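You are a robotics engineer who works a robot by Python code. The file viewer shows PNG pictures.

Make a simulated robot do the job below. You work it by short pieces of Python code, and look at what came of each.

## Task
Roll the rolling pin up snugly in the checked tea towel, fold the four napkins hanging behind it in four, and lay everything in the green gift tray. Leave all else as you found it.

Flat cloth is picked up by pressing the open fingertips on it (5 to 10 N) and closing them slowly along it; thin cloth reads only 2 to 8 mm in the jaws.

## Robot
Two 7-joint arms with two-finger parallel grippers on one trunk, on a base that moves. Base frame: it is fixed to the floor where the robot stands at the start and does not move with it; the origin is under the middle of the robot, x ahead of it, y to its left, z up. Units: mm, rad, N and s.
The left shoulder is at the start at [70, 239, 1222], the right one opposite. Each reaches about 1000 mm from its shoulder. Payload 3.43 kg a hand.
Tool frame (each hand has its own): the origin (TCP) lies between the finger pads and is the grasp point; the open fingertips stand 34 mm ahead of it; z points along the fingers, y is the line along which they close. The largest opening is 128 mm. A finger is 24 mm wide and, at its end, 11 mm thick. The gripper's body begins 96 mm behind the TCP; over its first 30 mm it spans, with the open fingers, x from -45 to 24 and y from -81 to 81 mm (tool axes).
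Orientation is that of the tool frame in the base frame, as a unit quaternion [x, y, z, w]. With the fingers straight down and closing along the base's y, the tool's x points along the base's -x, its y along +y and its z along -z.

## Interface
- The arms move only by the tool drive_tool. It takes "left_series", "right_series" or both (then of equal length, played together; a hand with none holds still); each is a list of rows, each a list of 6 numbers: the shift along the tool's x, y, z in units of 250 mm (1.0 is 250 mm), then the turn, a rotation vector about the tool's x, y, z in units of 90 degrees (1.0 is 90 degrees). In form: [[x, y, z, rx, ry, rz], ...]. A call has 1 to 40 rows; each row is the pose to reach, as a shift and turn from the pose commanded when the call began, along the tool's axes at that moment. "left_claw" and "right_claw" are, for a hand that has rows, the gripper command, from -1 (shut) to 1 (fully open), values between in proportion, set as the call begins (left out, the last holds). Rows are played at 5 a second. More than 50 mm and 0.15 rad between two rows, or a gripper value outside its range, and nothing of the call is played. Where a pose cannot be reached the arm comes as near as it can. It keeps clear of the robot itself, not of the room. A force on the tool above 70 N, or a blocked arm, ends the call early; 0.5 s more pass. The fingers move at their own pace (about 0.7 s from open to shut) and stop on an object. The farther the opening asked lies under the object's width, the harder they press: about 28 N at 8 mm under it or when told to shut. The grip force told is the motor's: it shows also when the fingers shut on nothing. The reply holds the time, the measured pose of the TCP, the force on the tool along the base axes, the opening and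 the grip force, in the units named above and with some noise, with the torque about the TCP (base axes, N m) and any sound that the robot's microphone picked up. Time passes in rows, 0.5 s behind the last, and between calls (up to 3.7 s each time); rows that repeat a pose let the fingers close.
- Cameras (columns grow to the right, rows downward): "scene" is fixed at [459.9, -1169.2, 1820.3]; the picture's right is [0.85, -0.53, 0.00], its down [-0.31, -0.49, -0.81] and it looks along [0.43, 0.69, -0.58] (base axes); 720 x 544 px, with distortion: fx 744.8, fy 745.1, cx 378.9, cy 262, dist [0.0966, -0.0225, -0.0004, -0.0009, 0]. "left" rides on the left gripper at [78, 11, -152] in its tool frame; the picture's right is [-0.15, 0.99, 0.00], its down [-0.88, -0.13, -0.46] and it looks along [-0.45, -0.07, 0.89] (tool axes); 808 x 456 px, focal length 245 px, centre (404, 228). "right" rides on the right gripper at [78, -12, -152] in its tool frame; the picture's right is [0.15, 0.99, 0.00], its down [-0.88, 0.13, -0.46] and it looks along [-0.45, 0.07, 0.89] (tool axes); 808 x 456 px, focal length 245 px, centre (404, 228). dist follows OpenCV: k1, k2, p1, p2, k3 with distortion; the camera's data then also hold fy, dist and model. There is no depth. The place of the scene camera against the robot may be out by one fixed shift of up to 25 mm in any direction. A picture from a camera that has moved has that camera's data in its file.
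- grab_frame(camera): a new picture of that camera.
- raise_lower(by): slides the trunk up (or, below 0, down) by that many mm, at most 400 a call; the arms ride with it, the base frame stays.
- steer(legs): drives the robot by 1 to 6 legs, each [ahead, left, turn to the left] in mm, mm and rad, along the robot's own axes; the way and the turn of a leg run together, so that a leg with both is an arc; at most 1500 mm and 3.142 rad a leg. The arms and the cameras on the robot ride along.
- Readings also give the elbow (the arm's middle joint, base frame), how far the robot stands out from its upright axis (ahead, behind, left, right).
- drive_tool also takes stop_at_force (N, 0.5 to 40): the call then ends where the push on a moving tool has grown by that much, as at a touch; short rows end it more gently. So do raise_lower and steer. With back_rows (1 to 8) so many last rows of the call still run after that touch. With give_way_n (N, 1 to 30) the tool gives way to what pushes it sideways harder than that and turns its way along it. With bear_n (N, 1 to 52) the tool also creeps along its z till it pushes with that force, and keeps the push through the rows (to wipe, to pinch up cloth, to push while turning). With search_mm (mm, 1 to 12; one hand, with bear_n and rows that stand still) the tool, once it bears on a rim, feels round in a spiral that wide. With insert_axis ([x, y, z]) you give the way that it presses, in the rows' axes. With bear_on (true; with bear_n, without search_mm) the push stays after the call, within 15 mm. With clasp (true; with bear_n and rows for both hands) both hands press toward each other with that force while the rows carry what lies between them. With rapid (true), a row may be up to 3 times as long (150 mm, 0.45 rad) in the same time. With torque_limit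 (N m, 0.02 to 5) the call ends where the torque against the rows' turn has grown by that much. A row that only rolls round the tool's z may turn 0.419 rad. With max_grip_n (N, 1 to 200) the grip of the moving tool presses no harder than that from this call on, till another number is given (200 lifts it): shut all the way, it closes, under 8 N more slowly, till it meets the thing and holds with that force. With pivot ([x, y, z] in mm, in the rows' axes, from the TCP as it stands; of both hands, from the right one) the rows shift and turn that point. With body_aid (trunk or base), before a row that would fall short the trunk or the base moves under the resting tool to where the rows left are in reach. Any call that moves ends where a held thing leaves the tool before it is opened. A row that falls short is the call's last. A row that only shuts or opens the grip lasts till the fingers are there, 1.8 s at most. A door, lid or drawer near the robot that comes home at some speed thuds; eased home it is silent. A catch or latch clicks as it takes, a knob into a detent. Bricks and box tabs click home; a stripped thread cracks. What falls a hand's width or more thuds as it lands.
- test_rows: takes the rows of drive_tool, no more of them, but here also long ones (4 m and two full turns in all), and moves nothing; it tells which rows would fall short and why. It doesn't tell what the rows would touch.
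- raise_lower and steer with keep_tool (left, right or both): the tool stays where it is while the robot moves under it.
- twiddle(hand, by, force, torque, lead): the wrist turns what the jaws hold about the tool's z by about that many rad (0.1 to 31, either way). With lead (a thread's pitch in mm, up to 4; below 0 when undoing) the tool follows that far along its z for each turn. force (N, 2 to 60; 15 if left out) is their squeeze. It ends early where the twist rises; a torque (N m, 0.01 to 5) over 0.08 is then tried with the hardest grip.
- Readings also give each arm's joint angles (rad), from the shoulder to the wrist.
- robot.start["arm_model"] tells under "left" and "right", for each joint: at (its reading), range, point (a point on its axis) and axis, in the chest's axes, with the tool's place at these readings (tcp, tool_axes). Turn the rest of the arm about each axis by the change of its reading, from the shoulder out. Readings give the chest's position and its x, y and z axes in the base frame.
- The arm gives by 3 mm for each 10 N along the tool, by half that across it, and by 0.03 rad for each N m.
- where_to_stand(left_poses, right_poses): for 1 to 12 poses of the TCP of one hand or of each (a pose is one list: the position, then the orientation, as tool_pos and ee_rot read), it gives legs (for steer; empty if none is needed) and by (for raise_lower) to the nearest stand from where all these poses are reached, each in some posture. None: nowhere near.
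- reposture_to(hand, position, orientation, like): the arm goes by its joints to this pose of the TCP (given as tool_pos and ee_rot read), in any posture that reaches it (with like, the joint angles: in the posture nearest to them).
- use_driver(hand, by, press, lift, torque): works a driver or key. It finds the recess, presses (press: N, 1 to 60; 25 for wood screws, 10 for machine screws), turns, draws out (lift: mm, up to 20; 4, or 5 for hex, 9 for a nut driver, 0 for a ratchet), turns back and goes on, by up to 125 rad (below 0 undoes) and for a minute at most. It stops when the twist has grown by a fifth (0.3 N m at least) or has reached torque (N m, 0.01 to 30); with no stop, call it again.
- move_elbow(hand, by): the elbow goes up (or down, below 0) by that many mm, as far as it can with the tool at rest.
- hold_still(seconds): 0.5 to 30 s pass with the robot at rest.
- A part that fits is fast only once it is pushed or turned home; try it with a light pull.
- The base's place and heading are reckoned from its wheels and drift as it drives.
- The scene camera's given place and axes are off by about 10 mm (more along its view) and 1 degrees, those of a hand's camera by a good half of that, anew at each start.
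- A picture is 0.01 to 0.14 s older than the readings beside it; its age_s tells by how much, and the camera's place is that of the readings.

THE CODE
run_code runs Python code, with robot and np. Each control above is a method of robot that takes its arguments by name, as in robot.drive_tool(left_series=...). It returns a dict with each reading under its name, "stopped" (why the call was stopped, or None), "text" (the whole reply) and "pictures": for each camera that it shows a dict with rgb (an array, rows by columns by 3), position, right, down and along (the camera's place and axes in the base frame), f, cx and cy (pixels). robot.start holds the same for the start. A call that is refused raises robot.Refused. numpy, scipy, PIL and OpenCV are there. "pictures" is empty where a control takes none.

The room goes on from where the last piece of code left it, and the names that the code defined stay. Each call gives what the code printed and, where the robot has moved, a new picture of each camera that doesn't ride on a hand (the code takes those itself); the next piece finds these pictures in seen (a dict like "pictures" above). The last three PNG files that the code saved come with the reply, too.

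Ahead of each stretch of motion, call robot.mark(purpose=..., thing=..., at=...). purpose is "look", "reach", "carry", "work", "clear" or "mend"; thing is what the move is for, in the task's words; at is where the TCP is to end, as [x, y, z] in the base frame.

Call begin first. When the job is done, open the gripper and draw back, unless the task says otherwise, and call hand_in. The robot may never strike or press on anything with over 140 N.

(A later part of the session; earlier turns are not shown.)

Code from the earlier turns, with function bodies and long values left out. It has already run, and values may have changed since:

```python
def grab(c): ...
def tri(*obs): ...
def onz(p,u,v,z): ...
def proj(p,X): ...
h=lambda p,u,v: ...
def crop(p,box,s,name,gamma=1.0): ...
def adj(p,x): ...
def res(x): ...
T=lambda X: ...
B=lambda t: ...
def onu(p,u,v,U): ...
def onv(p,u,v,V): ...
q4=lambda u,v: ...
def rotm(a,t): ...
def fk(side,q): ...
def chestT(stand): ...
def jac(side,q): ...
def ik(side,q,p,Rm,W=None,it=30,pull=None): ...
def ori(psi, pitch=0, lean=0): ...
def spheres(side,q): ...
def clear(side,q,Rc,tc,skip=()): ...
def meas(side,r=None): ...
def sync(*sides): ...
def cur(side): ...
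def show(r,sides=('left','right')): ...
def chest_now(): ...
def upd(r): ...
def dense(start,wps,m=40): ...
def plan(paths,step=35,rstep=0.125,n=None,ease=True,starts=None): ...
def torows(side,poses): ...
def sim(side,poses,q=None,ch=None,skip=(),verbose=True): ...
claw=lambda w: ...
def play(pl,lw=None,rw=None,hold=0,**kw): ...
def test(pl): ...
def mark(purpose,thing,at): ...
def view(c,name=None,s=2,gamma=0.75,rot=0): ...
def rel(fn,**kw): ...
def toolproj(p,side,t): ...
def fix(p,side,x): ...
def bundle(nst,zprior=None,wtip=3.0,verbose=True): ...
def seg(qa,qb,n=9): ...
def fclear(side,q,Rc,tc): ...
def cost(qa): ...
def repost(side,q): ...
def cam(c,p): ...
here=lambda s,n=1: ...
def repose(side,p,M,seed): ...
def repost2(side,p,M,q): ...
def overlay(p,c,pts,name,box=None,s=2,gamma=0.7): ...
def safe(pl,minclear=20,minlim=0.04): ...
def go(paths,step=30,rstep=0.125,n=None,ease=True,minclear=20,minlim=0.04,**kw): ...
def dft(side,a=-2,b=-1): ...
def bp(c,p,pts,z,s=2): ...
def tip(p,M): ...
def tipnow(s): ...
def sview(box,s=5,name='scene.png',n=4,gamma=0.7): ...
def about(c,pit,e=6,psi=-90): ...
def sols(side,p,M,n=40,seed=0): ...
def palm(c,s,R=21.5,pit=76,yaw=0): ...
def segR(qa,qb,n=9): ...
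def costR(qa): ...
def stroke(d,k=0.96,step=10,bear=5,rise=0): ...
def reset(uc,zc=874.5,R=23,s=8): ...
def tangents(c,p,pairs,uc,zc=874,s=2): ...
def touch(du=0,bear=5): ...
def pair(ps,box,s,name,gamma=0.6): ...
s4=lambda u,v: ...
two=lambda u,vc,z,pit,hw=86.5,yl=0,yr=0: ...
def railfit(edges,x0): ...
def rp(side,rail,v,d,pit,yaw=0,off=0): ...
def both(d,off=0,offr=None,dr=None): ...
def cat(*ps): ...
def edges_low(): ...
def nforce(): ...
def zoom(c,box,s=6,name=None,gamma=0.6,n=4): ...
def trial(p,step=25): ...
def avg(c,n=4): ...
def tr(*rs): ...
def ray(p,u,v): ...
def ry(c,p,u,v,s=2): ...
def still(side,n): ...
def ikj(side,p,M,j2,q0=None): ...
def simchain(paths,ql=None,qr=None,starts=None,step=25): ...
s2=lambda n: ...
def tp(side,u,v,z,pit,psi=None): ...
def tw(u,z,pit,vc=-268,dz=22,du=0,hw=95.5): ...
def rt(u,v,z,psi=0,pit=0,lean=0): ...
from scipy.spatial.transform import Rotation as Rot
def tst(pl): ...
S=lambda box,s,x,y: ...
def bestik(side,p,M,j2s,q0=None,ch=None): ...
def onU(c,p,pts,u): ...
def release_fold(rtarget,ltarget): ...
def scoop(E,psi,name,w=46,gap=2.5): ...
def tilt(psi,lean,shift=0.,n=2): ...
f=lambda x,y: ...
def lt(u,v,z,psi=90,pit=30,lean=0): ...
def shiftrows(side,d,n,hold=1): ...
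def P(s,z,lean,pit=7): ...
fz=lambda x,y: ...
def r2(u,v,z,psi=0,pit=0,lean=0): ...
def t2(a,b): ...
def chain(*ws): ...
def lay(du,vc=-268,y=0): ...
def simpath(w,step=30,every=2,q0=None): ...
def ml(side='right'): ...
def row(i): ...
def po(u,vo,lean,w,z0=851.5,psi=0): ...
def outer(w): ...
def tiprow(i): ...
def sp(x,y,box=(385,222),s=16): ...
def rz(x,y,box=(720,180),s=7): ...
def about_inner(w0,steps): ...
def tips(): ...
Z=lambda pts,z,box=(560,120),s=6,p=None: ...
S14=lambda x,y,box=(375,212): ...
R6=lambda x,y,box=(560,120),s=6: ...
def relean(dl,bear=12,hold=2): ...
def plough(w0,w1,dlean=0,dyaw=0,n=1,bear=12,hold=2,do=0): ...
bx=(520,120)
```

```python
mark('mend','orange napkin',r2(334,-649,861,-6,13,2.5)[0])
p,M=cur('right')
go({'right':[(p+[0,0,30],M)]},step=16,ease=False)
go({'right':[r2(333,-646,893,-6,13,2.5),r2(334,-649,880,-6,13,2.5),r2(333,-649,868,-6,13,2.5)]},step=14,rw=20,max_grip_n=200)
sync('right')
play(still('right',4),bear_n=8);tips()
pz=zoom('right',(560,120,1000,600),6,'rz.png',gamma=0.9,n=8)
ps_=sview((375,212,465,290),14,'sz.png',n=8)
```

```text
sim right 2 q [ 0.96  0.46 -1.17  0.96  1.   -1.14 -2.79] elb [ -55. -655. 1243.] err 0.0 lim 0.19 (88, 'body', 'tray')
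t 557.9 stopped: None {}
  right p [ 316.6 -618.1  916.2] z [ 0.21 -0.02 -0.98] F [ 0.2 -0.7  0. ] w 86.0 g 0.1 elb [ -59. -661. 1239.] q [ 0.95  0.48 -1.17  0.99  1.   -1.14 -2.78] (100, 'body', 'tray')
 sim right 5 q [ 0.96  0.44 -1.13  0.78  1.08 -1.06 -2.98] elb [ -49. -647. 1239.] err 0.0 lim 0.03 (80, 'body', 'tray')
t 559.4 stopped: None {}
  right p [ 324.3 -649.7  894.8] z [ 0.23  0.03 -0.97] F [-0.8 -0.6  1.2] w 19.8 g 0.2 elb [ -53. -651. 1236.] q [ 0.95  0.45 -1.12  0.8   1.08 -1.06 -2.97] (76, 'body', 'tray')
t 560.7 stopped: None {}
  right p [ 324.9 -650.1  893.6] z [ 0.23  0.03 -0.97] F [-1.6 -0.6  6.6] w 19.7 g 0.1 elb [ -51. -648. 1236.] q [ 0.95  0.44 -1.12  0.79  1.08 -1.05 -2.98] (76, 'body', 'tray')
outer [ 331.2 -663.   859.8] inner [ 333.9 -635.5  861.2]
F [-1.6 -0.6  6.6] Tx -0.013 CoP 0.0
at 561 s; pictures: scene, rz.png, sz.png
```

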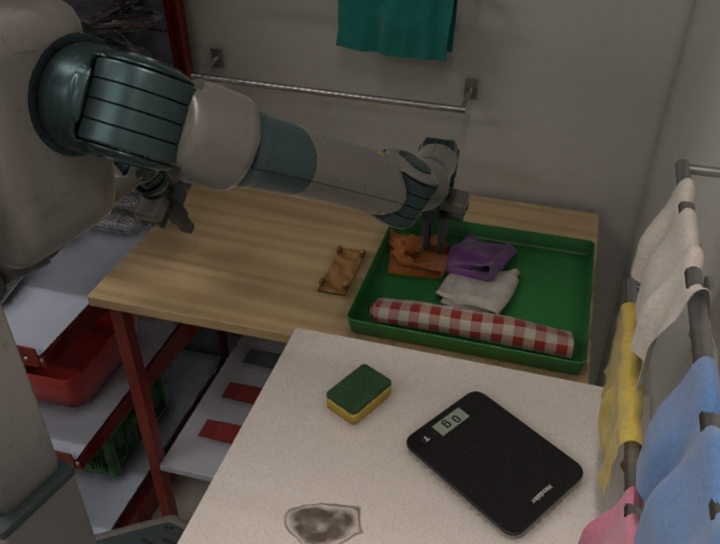

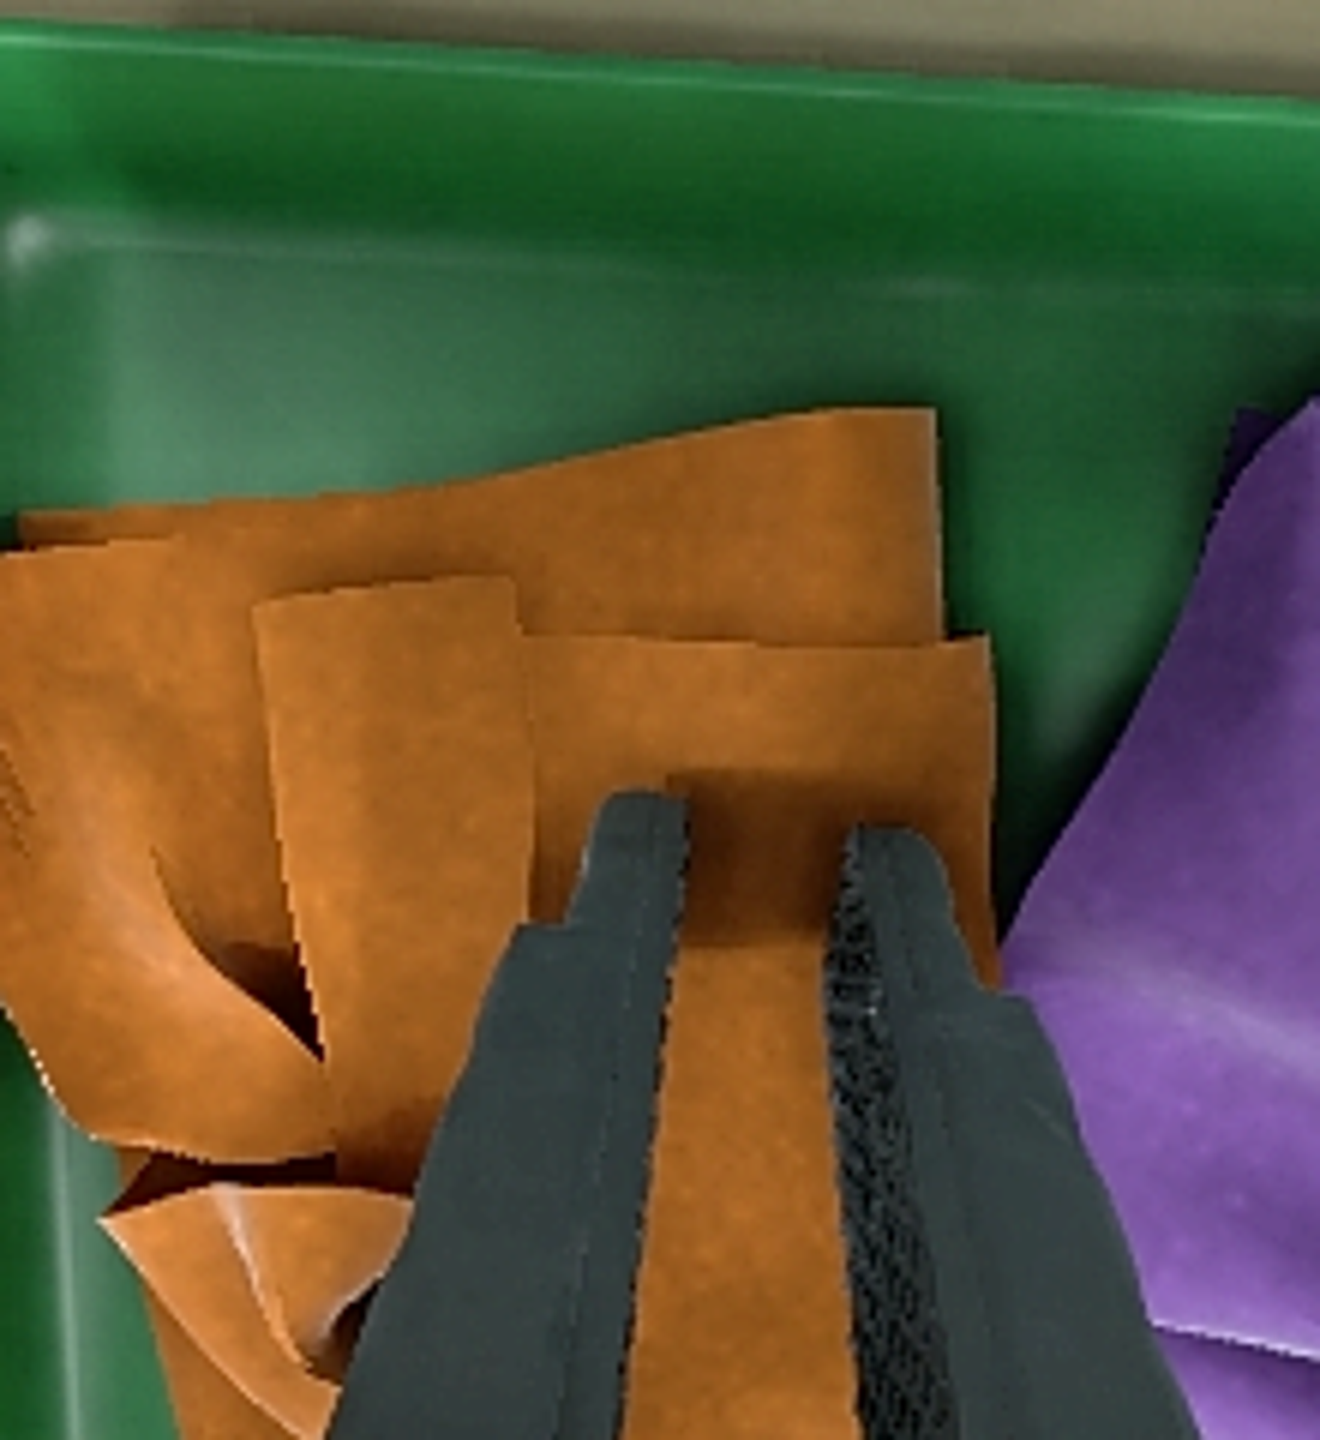

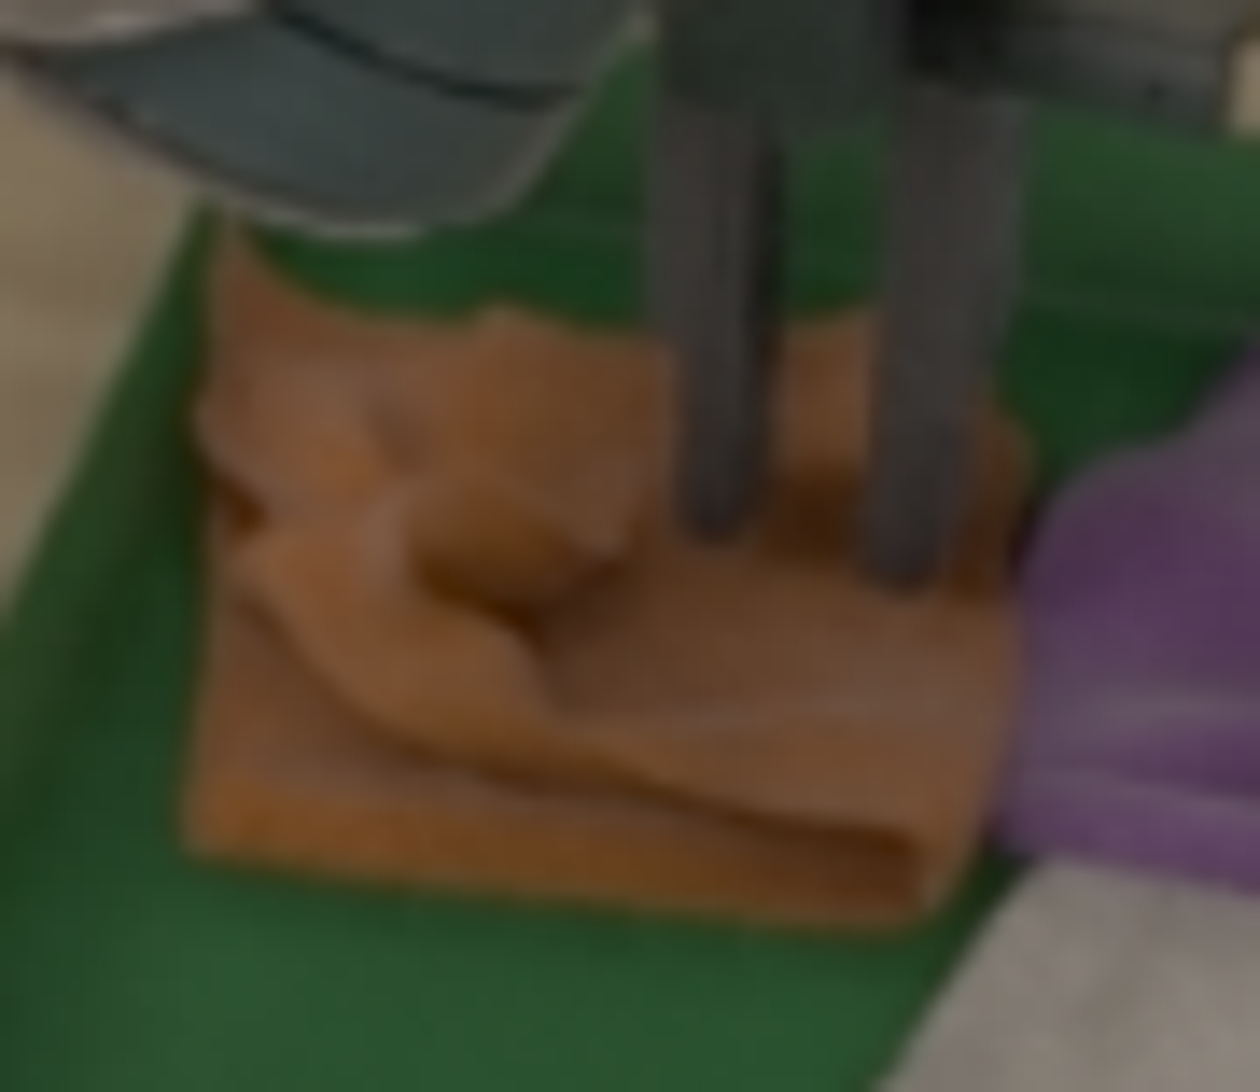

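```python
mark('mend','orange napkin',r2(316,-588,872,-8,12,1)[0])
# tip centre is 14 mm behind the leading tip; commanded z is about 4 mm above the measured one here
p,M=cur('right');t0=p+34*M[:,2];print(t0)
def tq(u,v,dz,lean=1.0): return r2(u,v,t0[2]+dz,-8,12,lean)
w={'right':[tq(t0[0]-3,t0[1],4,2),tq(318,t0[1],4),tq(318,-634,3.5),tq(317,-622,9),tq(316,-608,14)]}
go(w,step=6,rstep=0.03,minlim=0,hold=0)
sync('right');tips()
pz=zoom('right',(540,120,1000,600),6,'rz.png',gamma=0.9,n=8)
ps_=sview((375,212,465,290),14,'sz.png',n=8)
```

```text
[ 332.58641231 -649.23235164  860.4900666 ]
 sim right 12 q [ 0.93  0.46 -1.17  0.99  0.98 -1.14 -2.74] elb [ -61. -655. 1233.] err 0.0 lim 0.02 (74, 'body', 'tray')
t 563.6 stopped: None {}
  right p [ 308.7 -607.3  905. ] z [ 0.21 -0.   -0.98] F [-0.1 -0.6  0.9] w 19.8 g 0.1 elb [ -66. -660. 1230.] q [ 0.92  0.48 -1.16  1.02  0.98 -1.14 -2.74] (89, 'body', 'tray')
outer [ 314.2 -621.2  871.4] inner [ 317.6 -593.6  872.1]
F [-0.1 -0.6  0.9] Tx 0.105 CoP 123.6
at 564 s; pictures: scene, rz.png, sz.png
```

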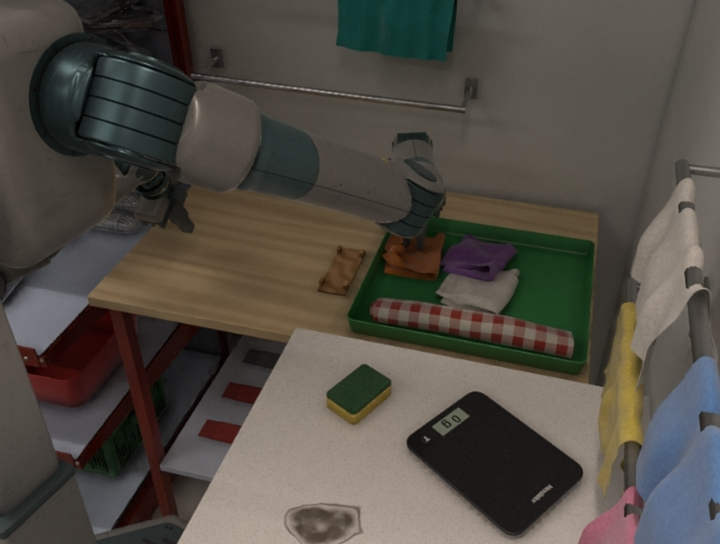

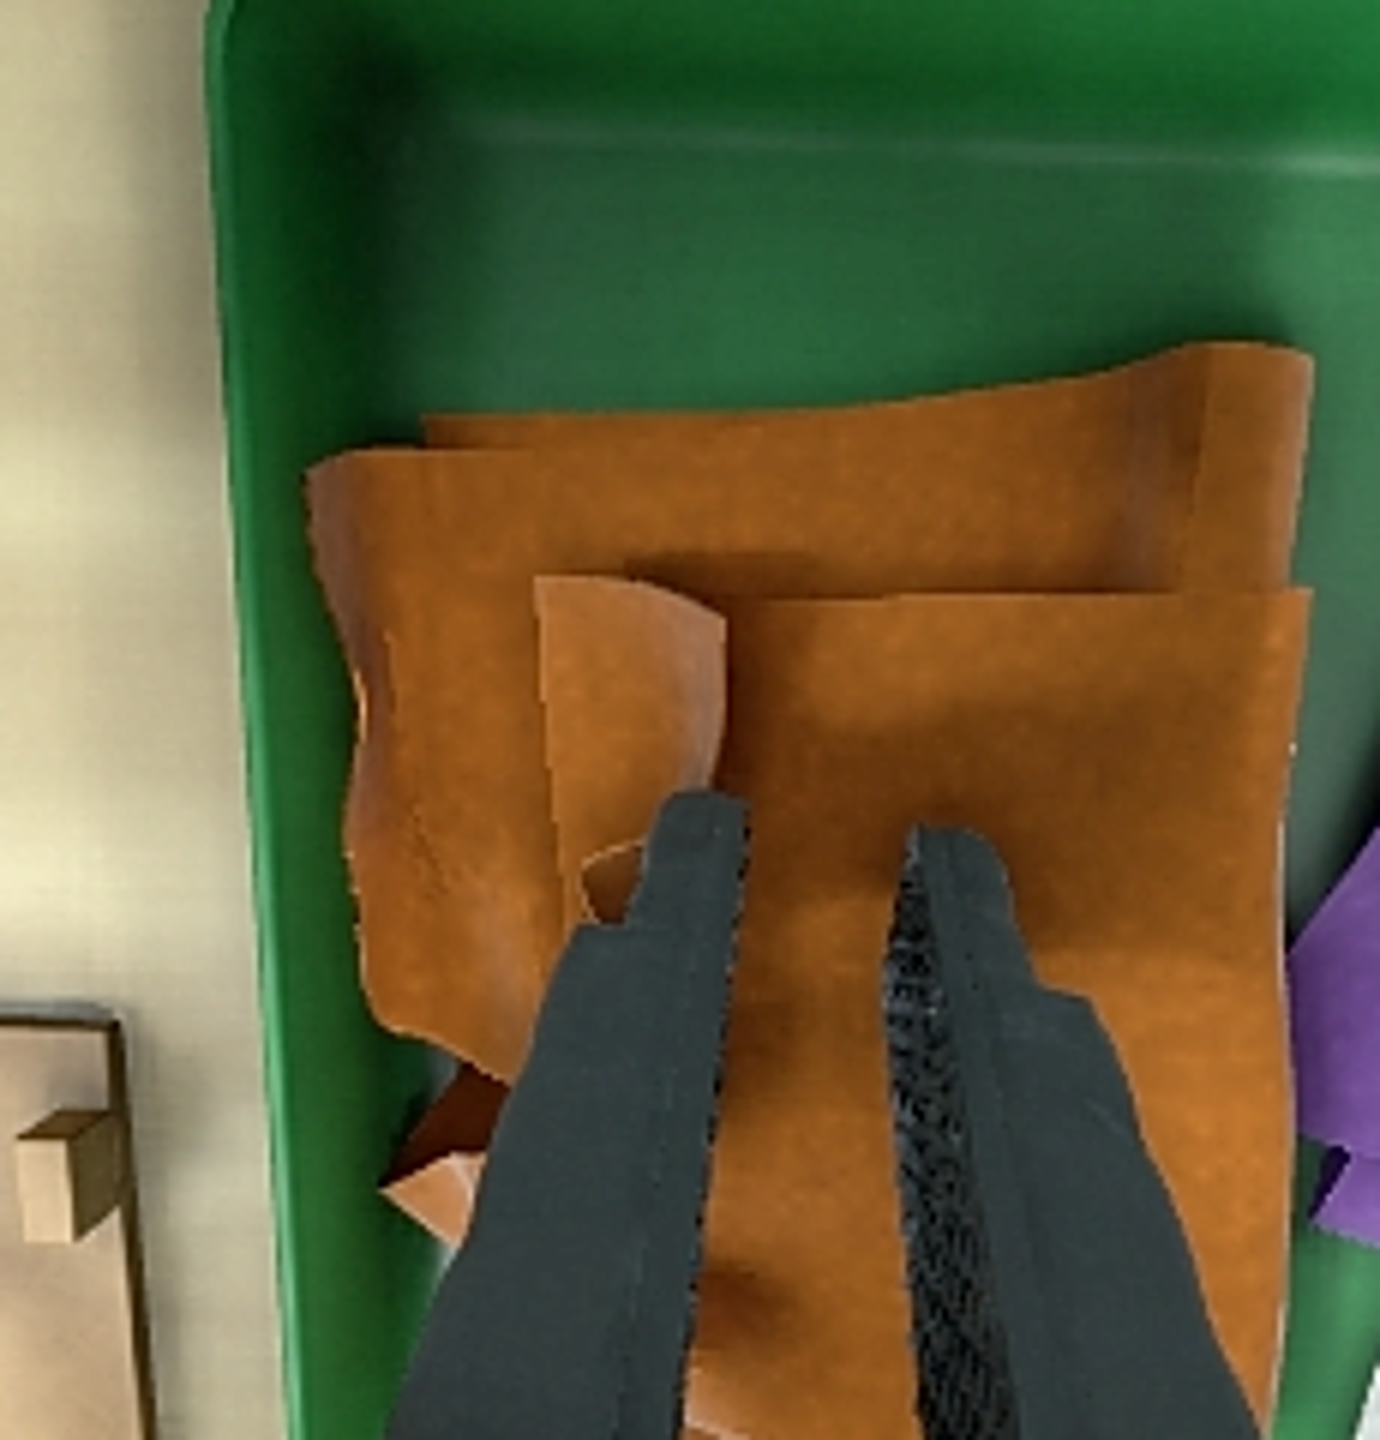

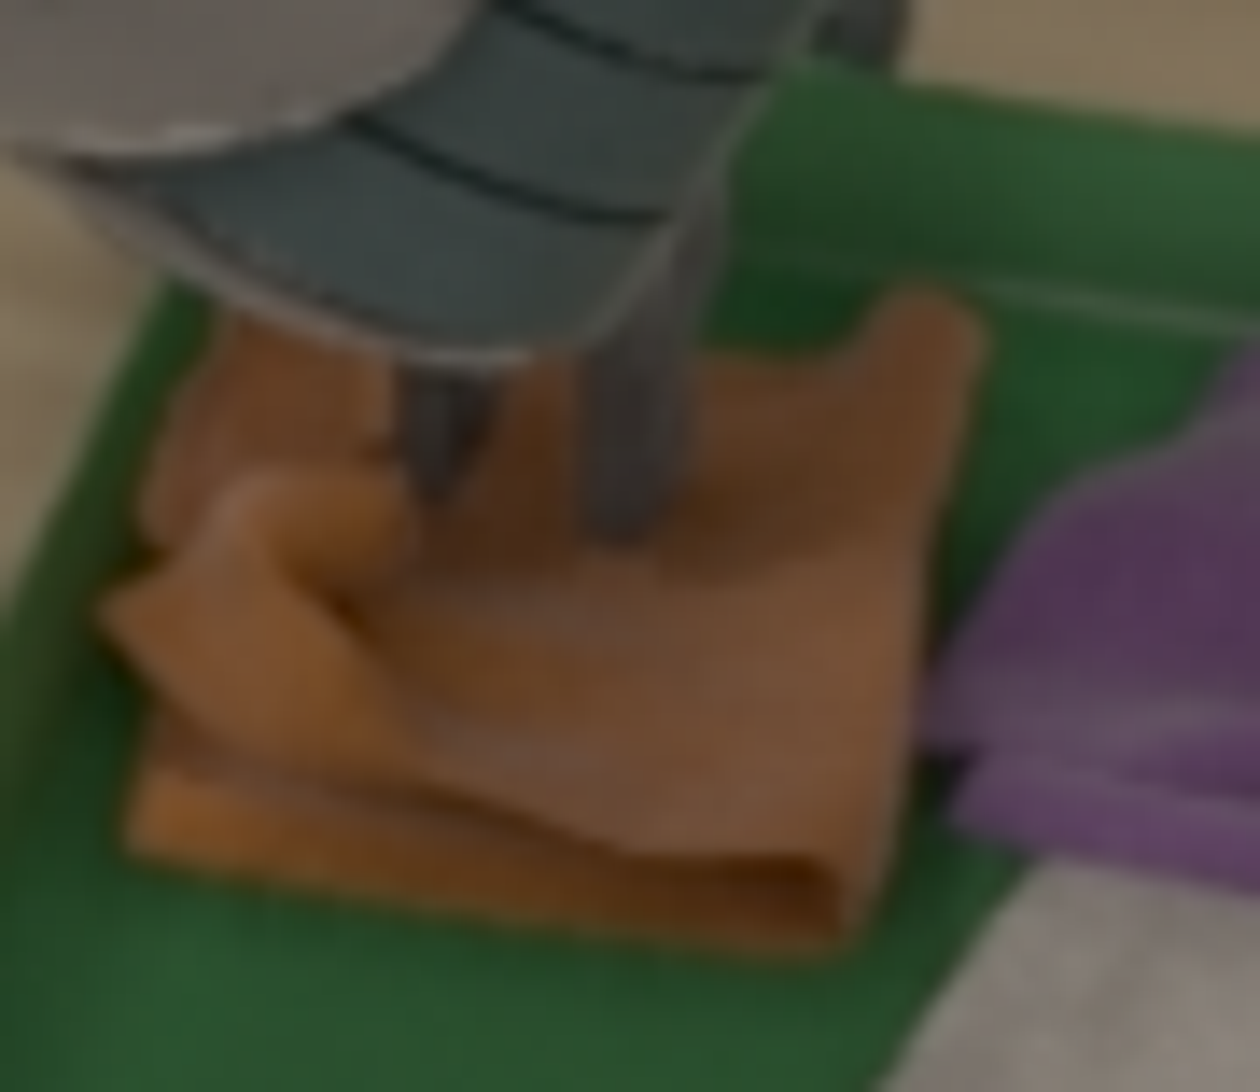

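```python
pl=about_inner(19.8,[(19.8,5),(19.8,10)])
pl['right']=[(p+[0,0,-3*(k+1)],M) for k,(p,M) in enumerate(pl['right'])]
pl['right']+= [pl['right'][-1]]*3
print(tst(pl))
play(pl,bear_n=8);tips()
plough(20,50,-2,do=17,n=1,bear=8)
pz=zoom('right',(540,120,1000,600),6,'rz.png',gamma=0.9,n=8)
ps_=sview((375,212,465,290),14,'sz.png',n=8)
```

```text
every row is in reach
t 565.1 stopped: None {}
  right p [ 309.5 -613.7  894.8] z [ 0.23  0.16 -0.96] F [-2.4 -0.4  9.6] w 19.6 g 0.1 elb [ -69. -659. 1225.] q [ 0.9   0.48 -1.07  0.89  1.18 -1.07 -2.98] (69, 'body', 'tray')
outer [ 316.  -621.6  859.6] inner [ 318.4 -594.6  864.8]
F [-2.4 -0.4  9.6] Tx -0.144 CoP -19.4
t 565.9 stopped: None {}
  right p [ 310.6 -612.5  896.8] z [ 0.23  0.13 -0.96] F [-0.8  1.6  7.2] w 49.1 g 0.1 elb [ -69. -659. 1226.] q [ 0.9   0.48 -1.09  0.92  1.14 -1.08 -2.93] (73, 'body', 'tray')
outer [ 315.6 -636.   859.5] inner [ 321.2 -579.9  868.5]
F [-0.8  1.6  7.2] Tx -0.114 CoP -28.2
at 566 s; pictures: scene, rz.png, sz.png
```

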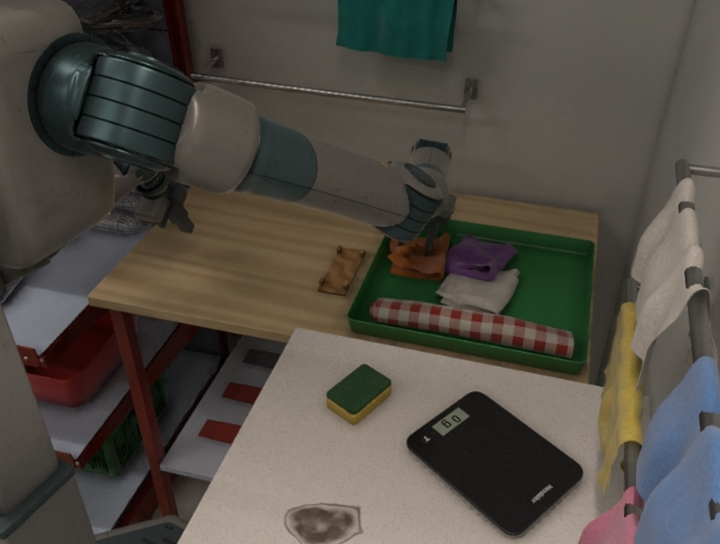

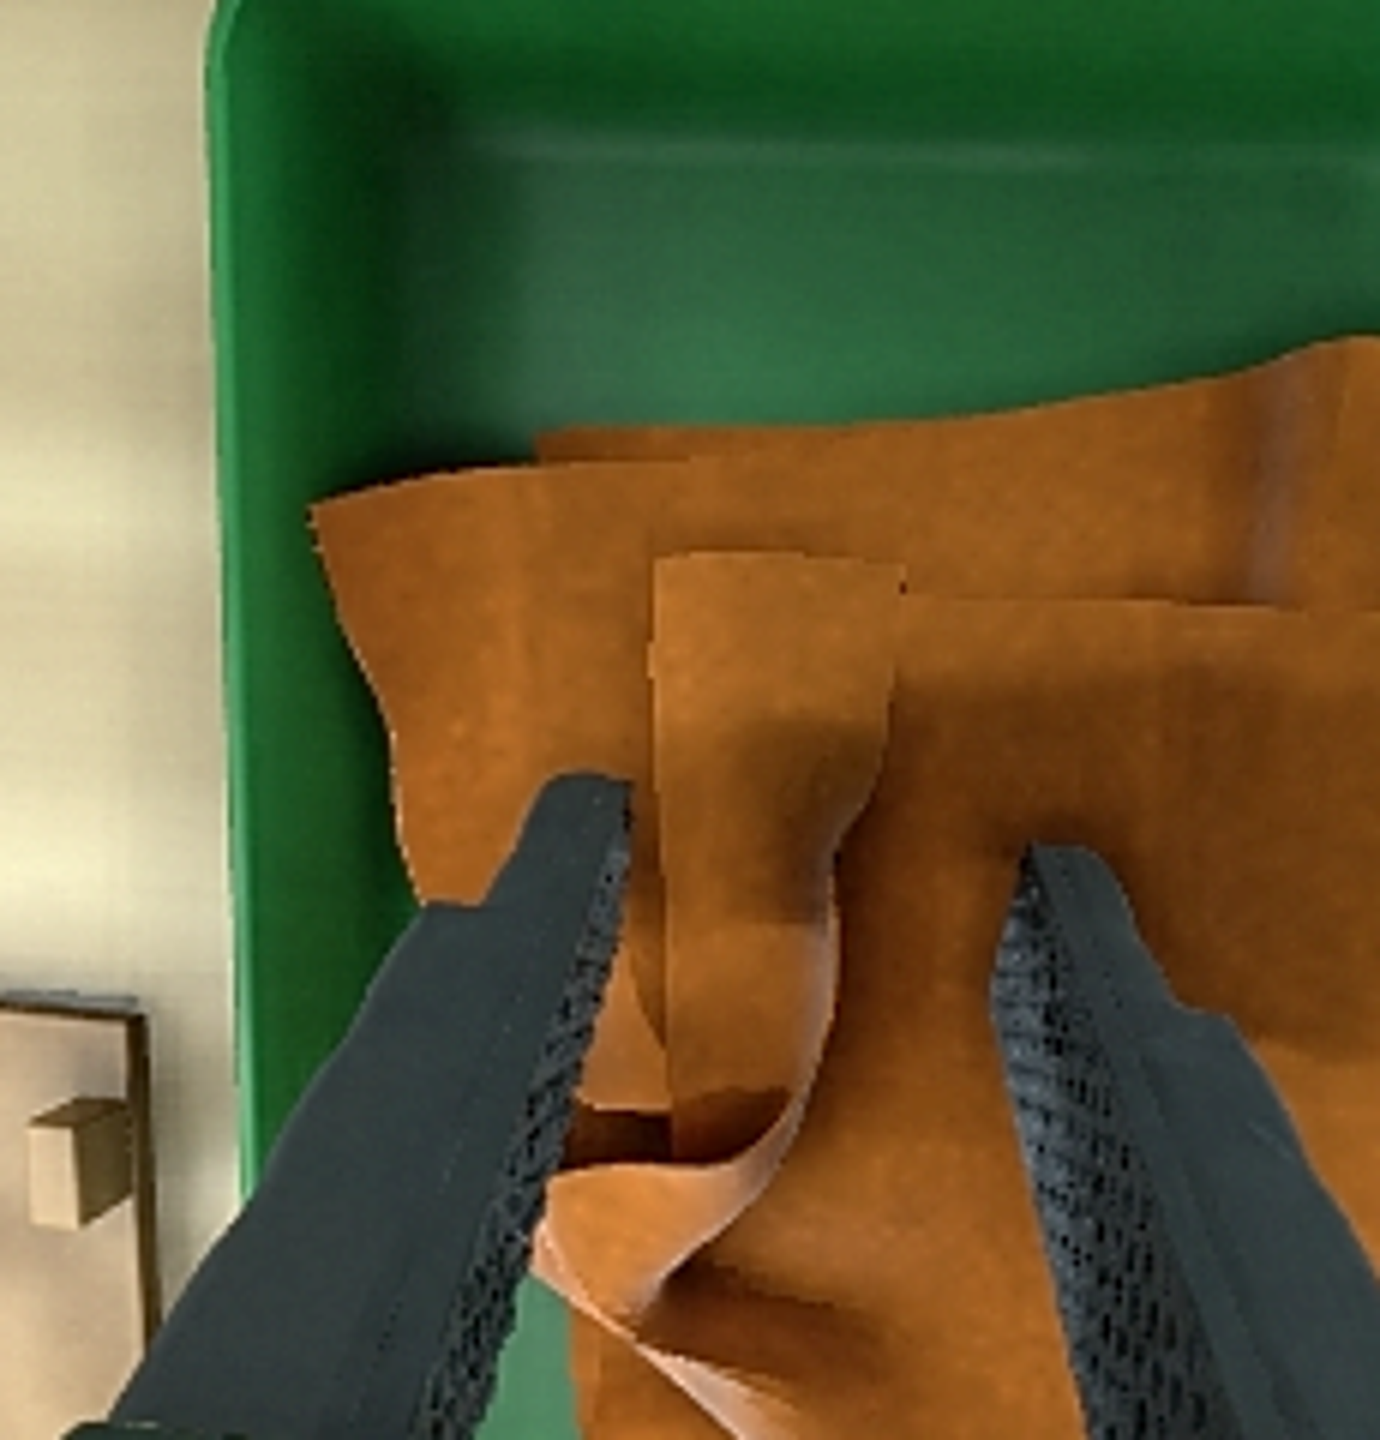

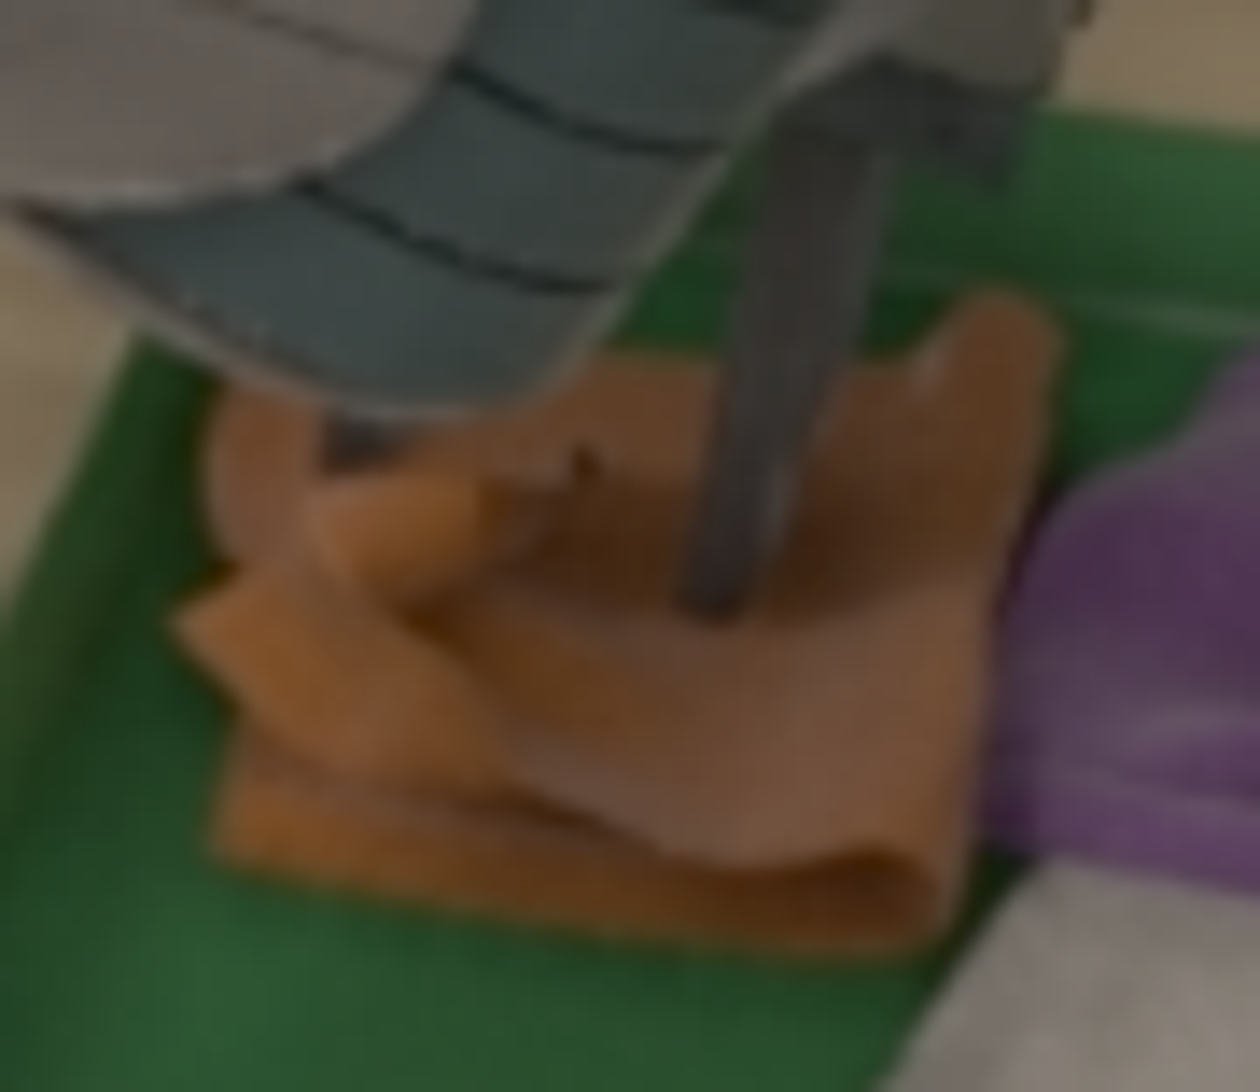

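```python
bx=(540,120)
for z in (862,875):print(z,Z([(905,570),(875,790),(835,850),(836,1000),(795,1120),(735,1165),(548,1180),(655,560),(668,1050),(535,432),(312,510),(535,1255)],z,bx))
print(tr(S14(583,455),R6(835,860,bx)),tr(S14(480,480),R6(740,1165,bx)),tr(S14(172,620),R6(535,1255,bx)))
pz2=zoom('right',(700,340,900,560),12,'rz.png',gamma=0.9,n=12)
```

```text
862 [[359.9, -616.3, 862.0], [332.6, -614.4, 862.0], [324.5, -609.7, 862.0], [304.4, -611.0, 862.0], [287.1, -606.4, 862.0], [279.8, -598.4, 862.0], [274.7, -571.8, 862.0], [359.6, -584.5, 862.0], [295.4, -588.4, 862.0], [374.2, -568.6, 862.0], [363.6, -538.9, 862.0], [263.1, -570.0, 862.0]]
875 [[359.3, -617.2, 875.0], [333.8, -615.4, 875.0], [326.2, -611.0, 875.0], [307.6, -612.3, 875.0], [291.4, -608.0, 875.0], [284.6, -600.6, 875.0], [279.9, -575.7, 875.0], [358.9, -587.6, 875.0], [299.1, -591.2, 875.0], [372.6, -572.8, 875.0], [362.6, -545.1, 875.0], [269.1, -574.1, 875.0]]
(array([ 324.6, -611.4,  871.5]), [0.7, 0.7]) (array([ 289.6, -603.2,  888.5]), [0.2, 0.2]) (array([ 265.2, -565.7,  868.5]), [6.1, 6.1])
at 566 s; pictures: rz.png
```

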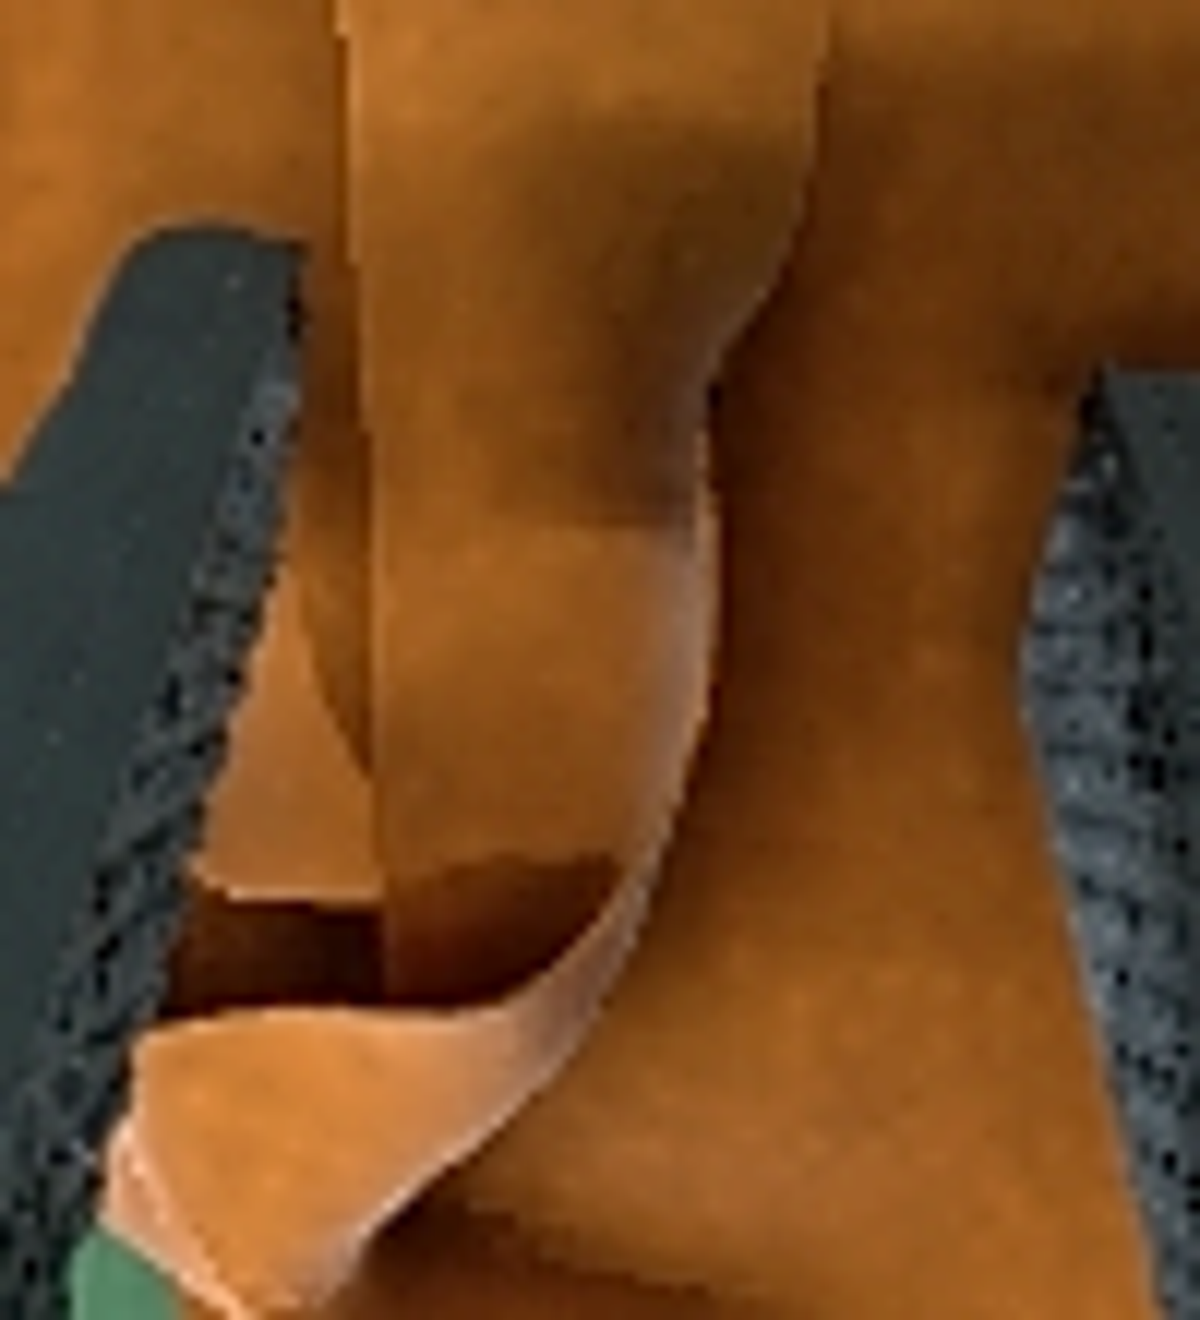

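```python
mark('mend','orange napkin',r2(313,-609,864,-6,12,0)[0])
go({'right':[r2(316,-608,873,-6,12,6),r2(314,-609,881,-6,12,1)]},step=8,rstep=0.08,minlim=0,ease=False)
sync('right');tips()
p,M=cur('right');t0=p+34*M[:,2]
play({'right':[r2(314,-609.5,t0[2],-6,12,0.5),r2(314,-609.5,(t0[2]+865)/2,-6,12,0.5),r2(314,-609.5,865,-6,12,0.5)]},rw=19,max_grip_n=200)
sync('right');tips()
pz=zoom('right',(620,240,980,600),8,'rz.png',gamma=0.9,n=8)
```

```text
sim right 3 q [ 0.93  0.48 -1.16  1.01  0.99 -1.15 -2.77] elb [ -64. -660. 1235.] err 0.0 lim 0.09 (77, 'body', 'tray')
t 567.0 stopped: None {}
  right p [ 306.3 -609.5  910.8] z [ 0.2  -0.01 -0.98] F [-0.  -0.5 -0.1] w 49.6 g 0.1 elb [ -66. -664. 1233.] q [ 0.93  0.49 -1.16  1.04  0.98 -1.16 -2.75] (95, 'body', 'tray')
outer [ 310.2 -638.4  877. ] inner [ 316.  -581.1  877.9]
F [-0.  -0.5 -0.1] Tx 0.112 CoP 128.9
t 568.0 stopped: None {}
  right p [ 306.5 -609.9  898.3] z [ 0.21 -0.01 -0.98] F [ 0.2 -0.7  1.1] w 18.6 g 0.1 elb [ -67. -659. 1228.] q [ 0.92  0.48 -1.16  1.01  0.97 -1.12 -2.76] (83, 'body', 'tray')
outer [ 312.3 -623.5  864.9] inner [ 315.  -597.1  865.2]
F [ 0.2 -0.7  1.1] Tx 0.141 CoP 149.0
at 568 s; pictures: scene, rz.png
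```

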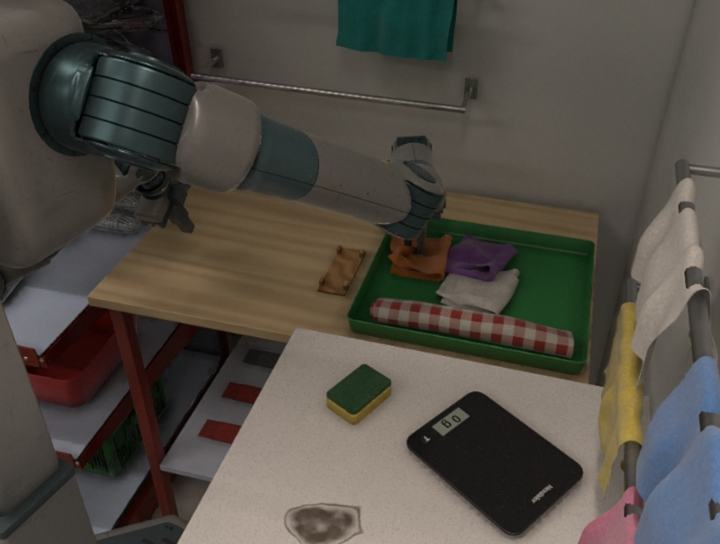

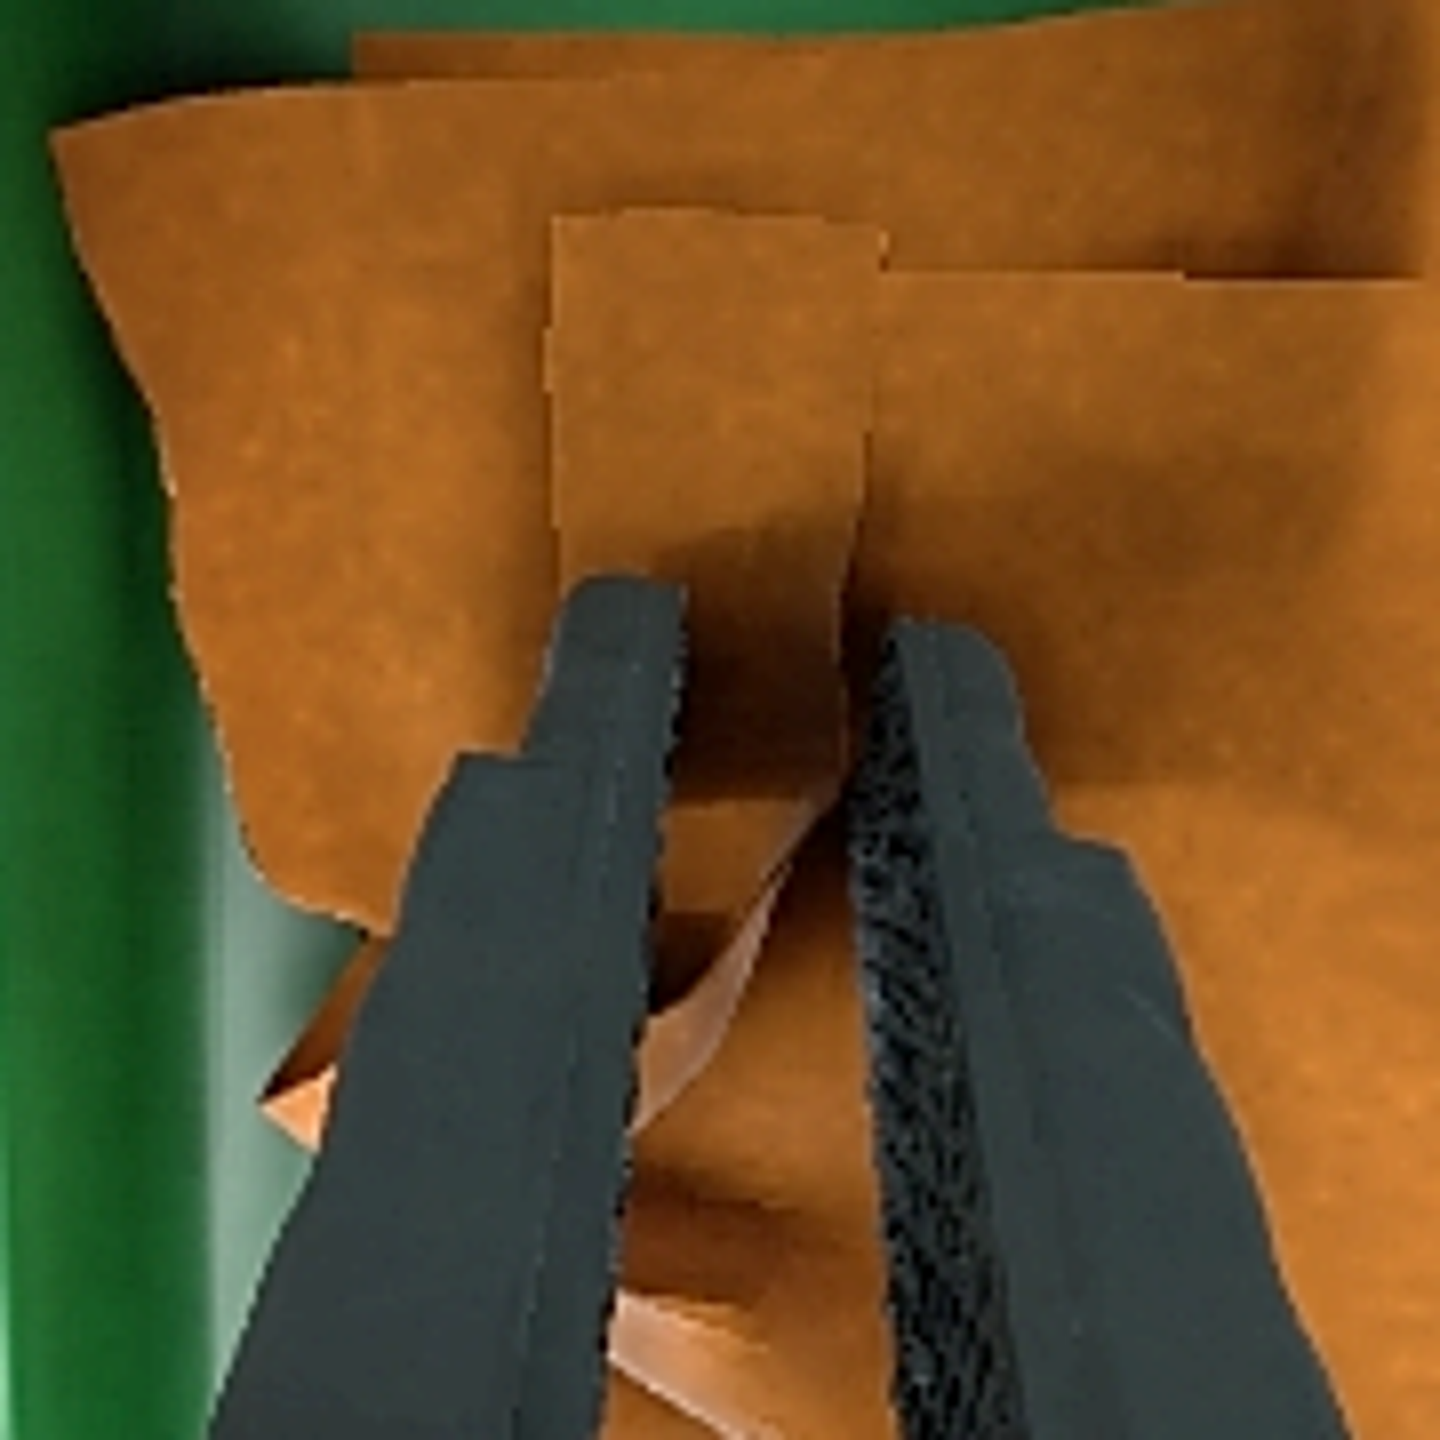

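```python
play({'right':shiftrows('right',(-6,-2,0),1,hold=0)})
play(still('right',4),rw=0,max_grip_n=16)
tips()
pz=zoom('right',(620,240,980,600),8,'rz.png',gamma=0.9,n=8)
ps_=sview((375,212,465,290),14,'sz.png',n=8)
```

```text
t 568.7 stopped: None {}
  right p [ 300.3 -611.7  898.2] z [ 0.21 -0.01 -0.98] F [ 0.  -0.7  0.8] w 18.6 g 0.1 elb [ -73. -665. 1227.] q [ 0.91  0.5  -1.16  1.04  0.97 -1.13 -2.75] (83, 'body', 'tray')
t 570.4 stopped: None {}
  right p [ 300.4 -610.6  898.2] z [ 0.21 -0.02 -0.98] F [-0.3 -0.2  0.3] w 1.8 g 17.7 elb [ -72. -664. 1227.] q [ 0.91  0.49 -1.17  1.04  0.96 -1.13 -2.74] (83, 'body', 'tray')
outer [ 307.1 -617.2  865. ] inner [ 308.1 -607.4  865.1]
F [-0.3 -0.2  0.3] Tx 0.056 CoP 61.6
at 570 s; pictures: scene, rz.png, sz.png
```

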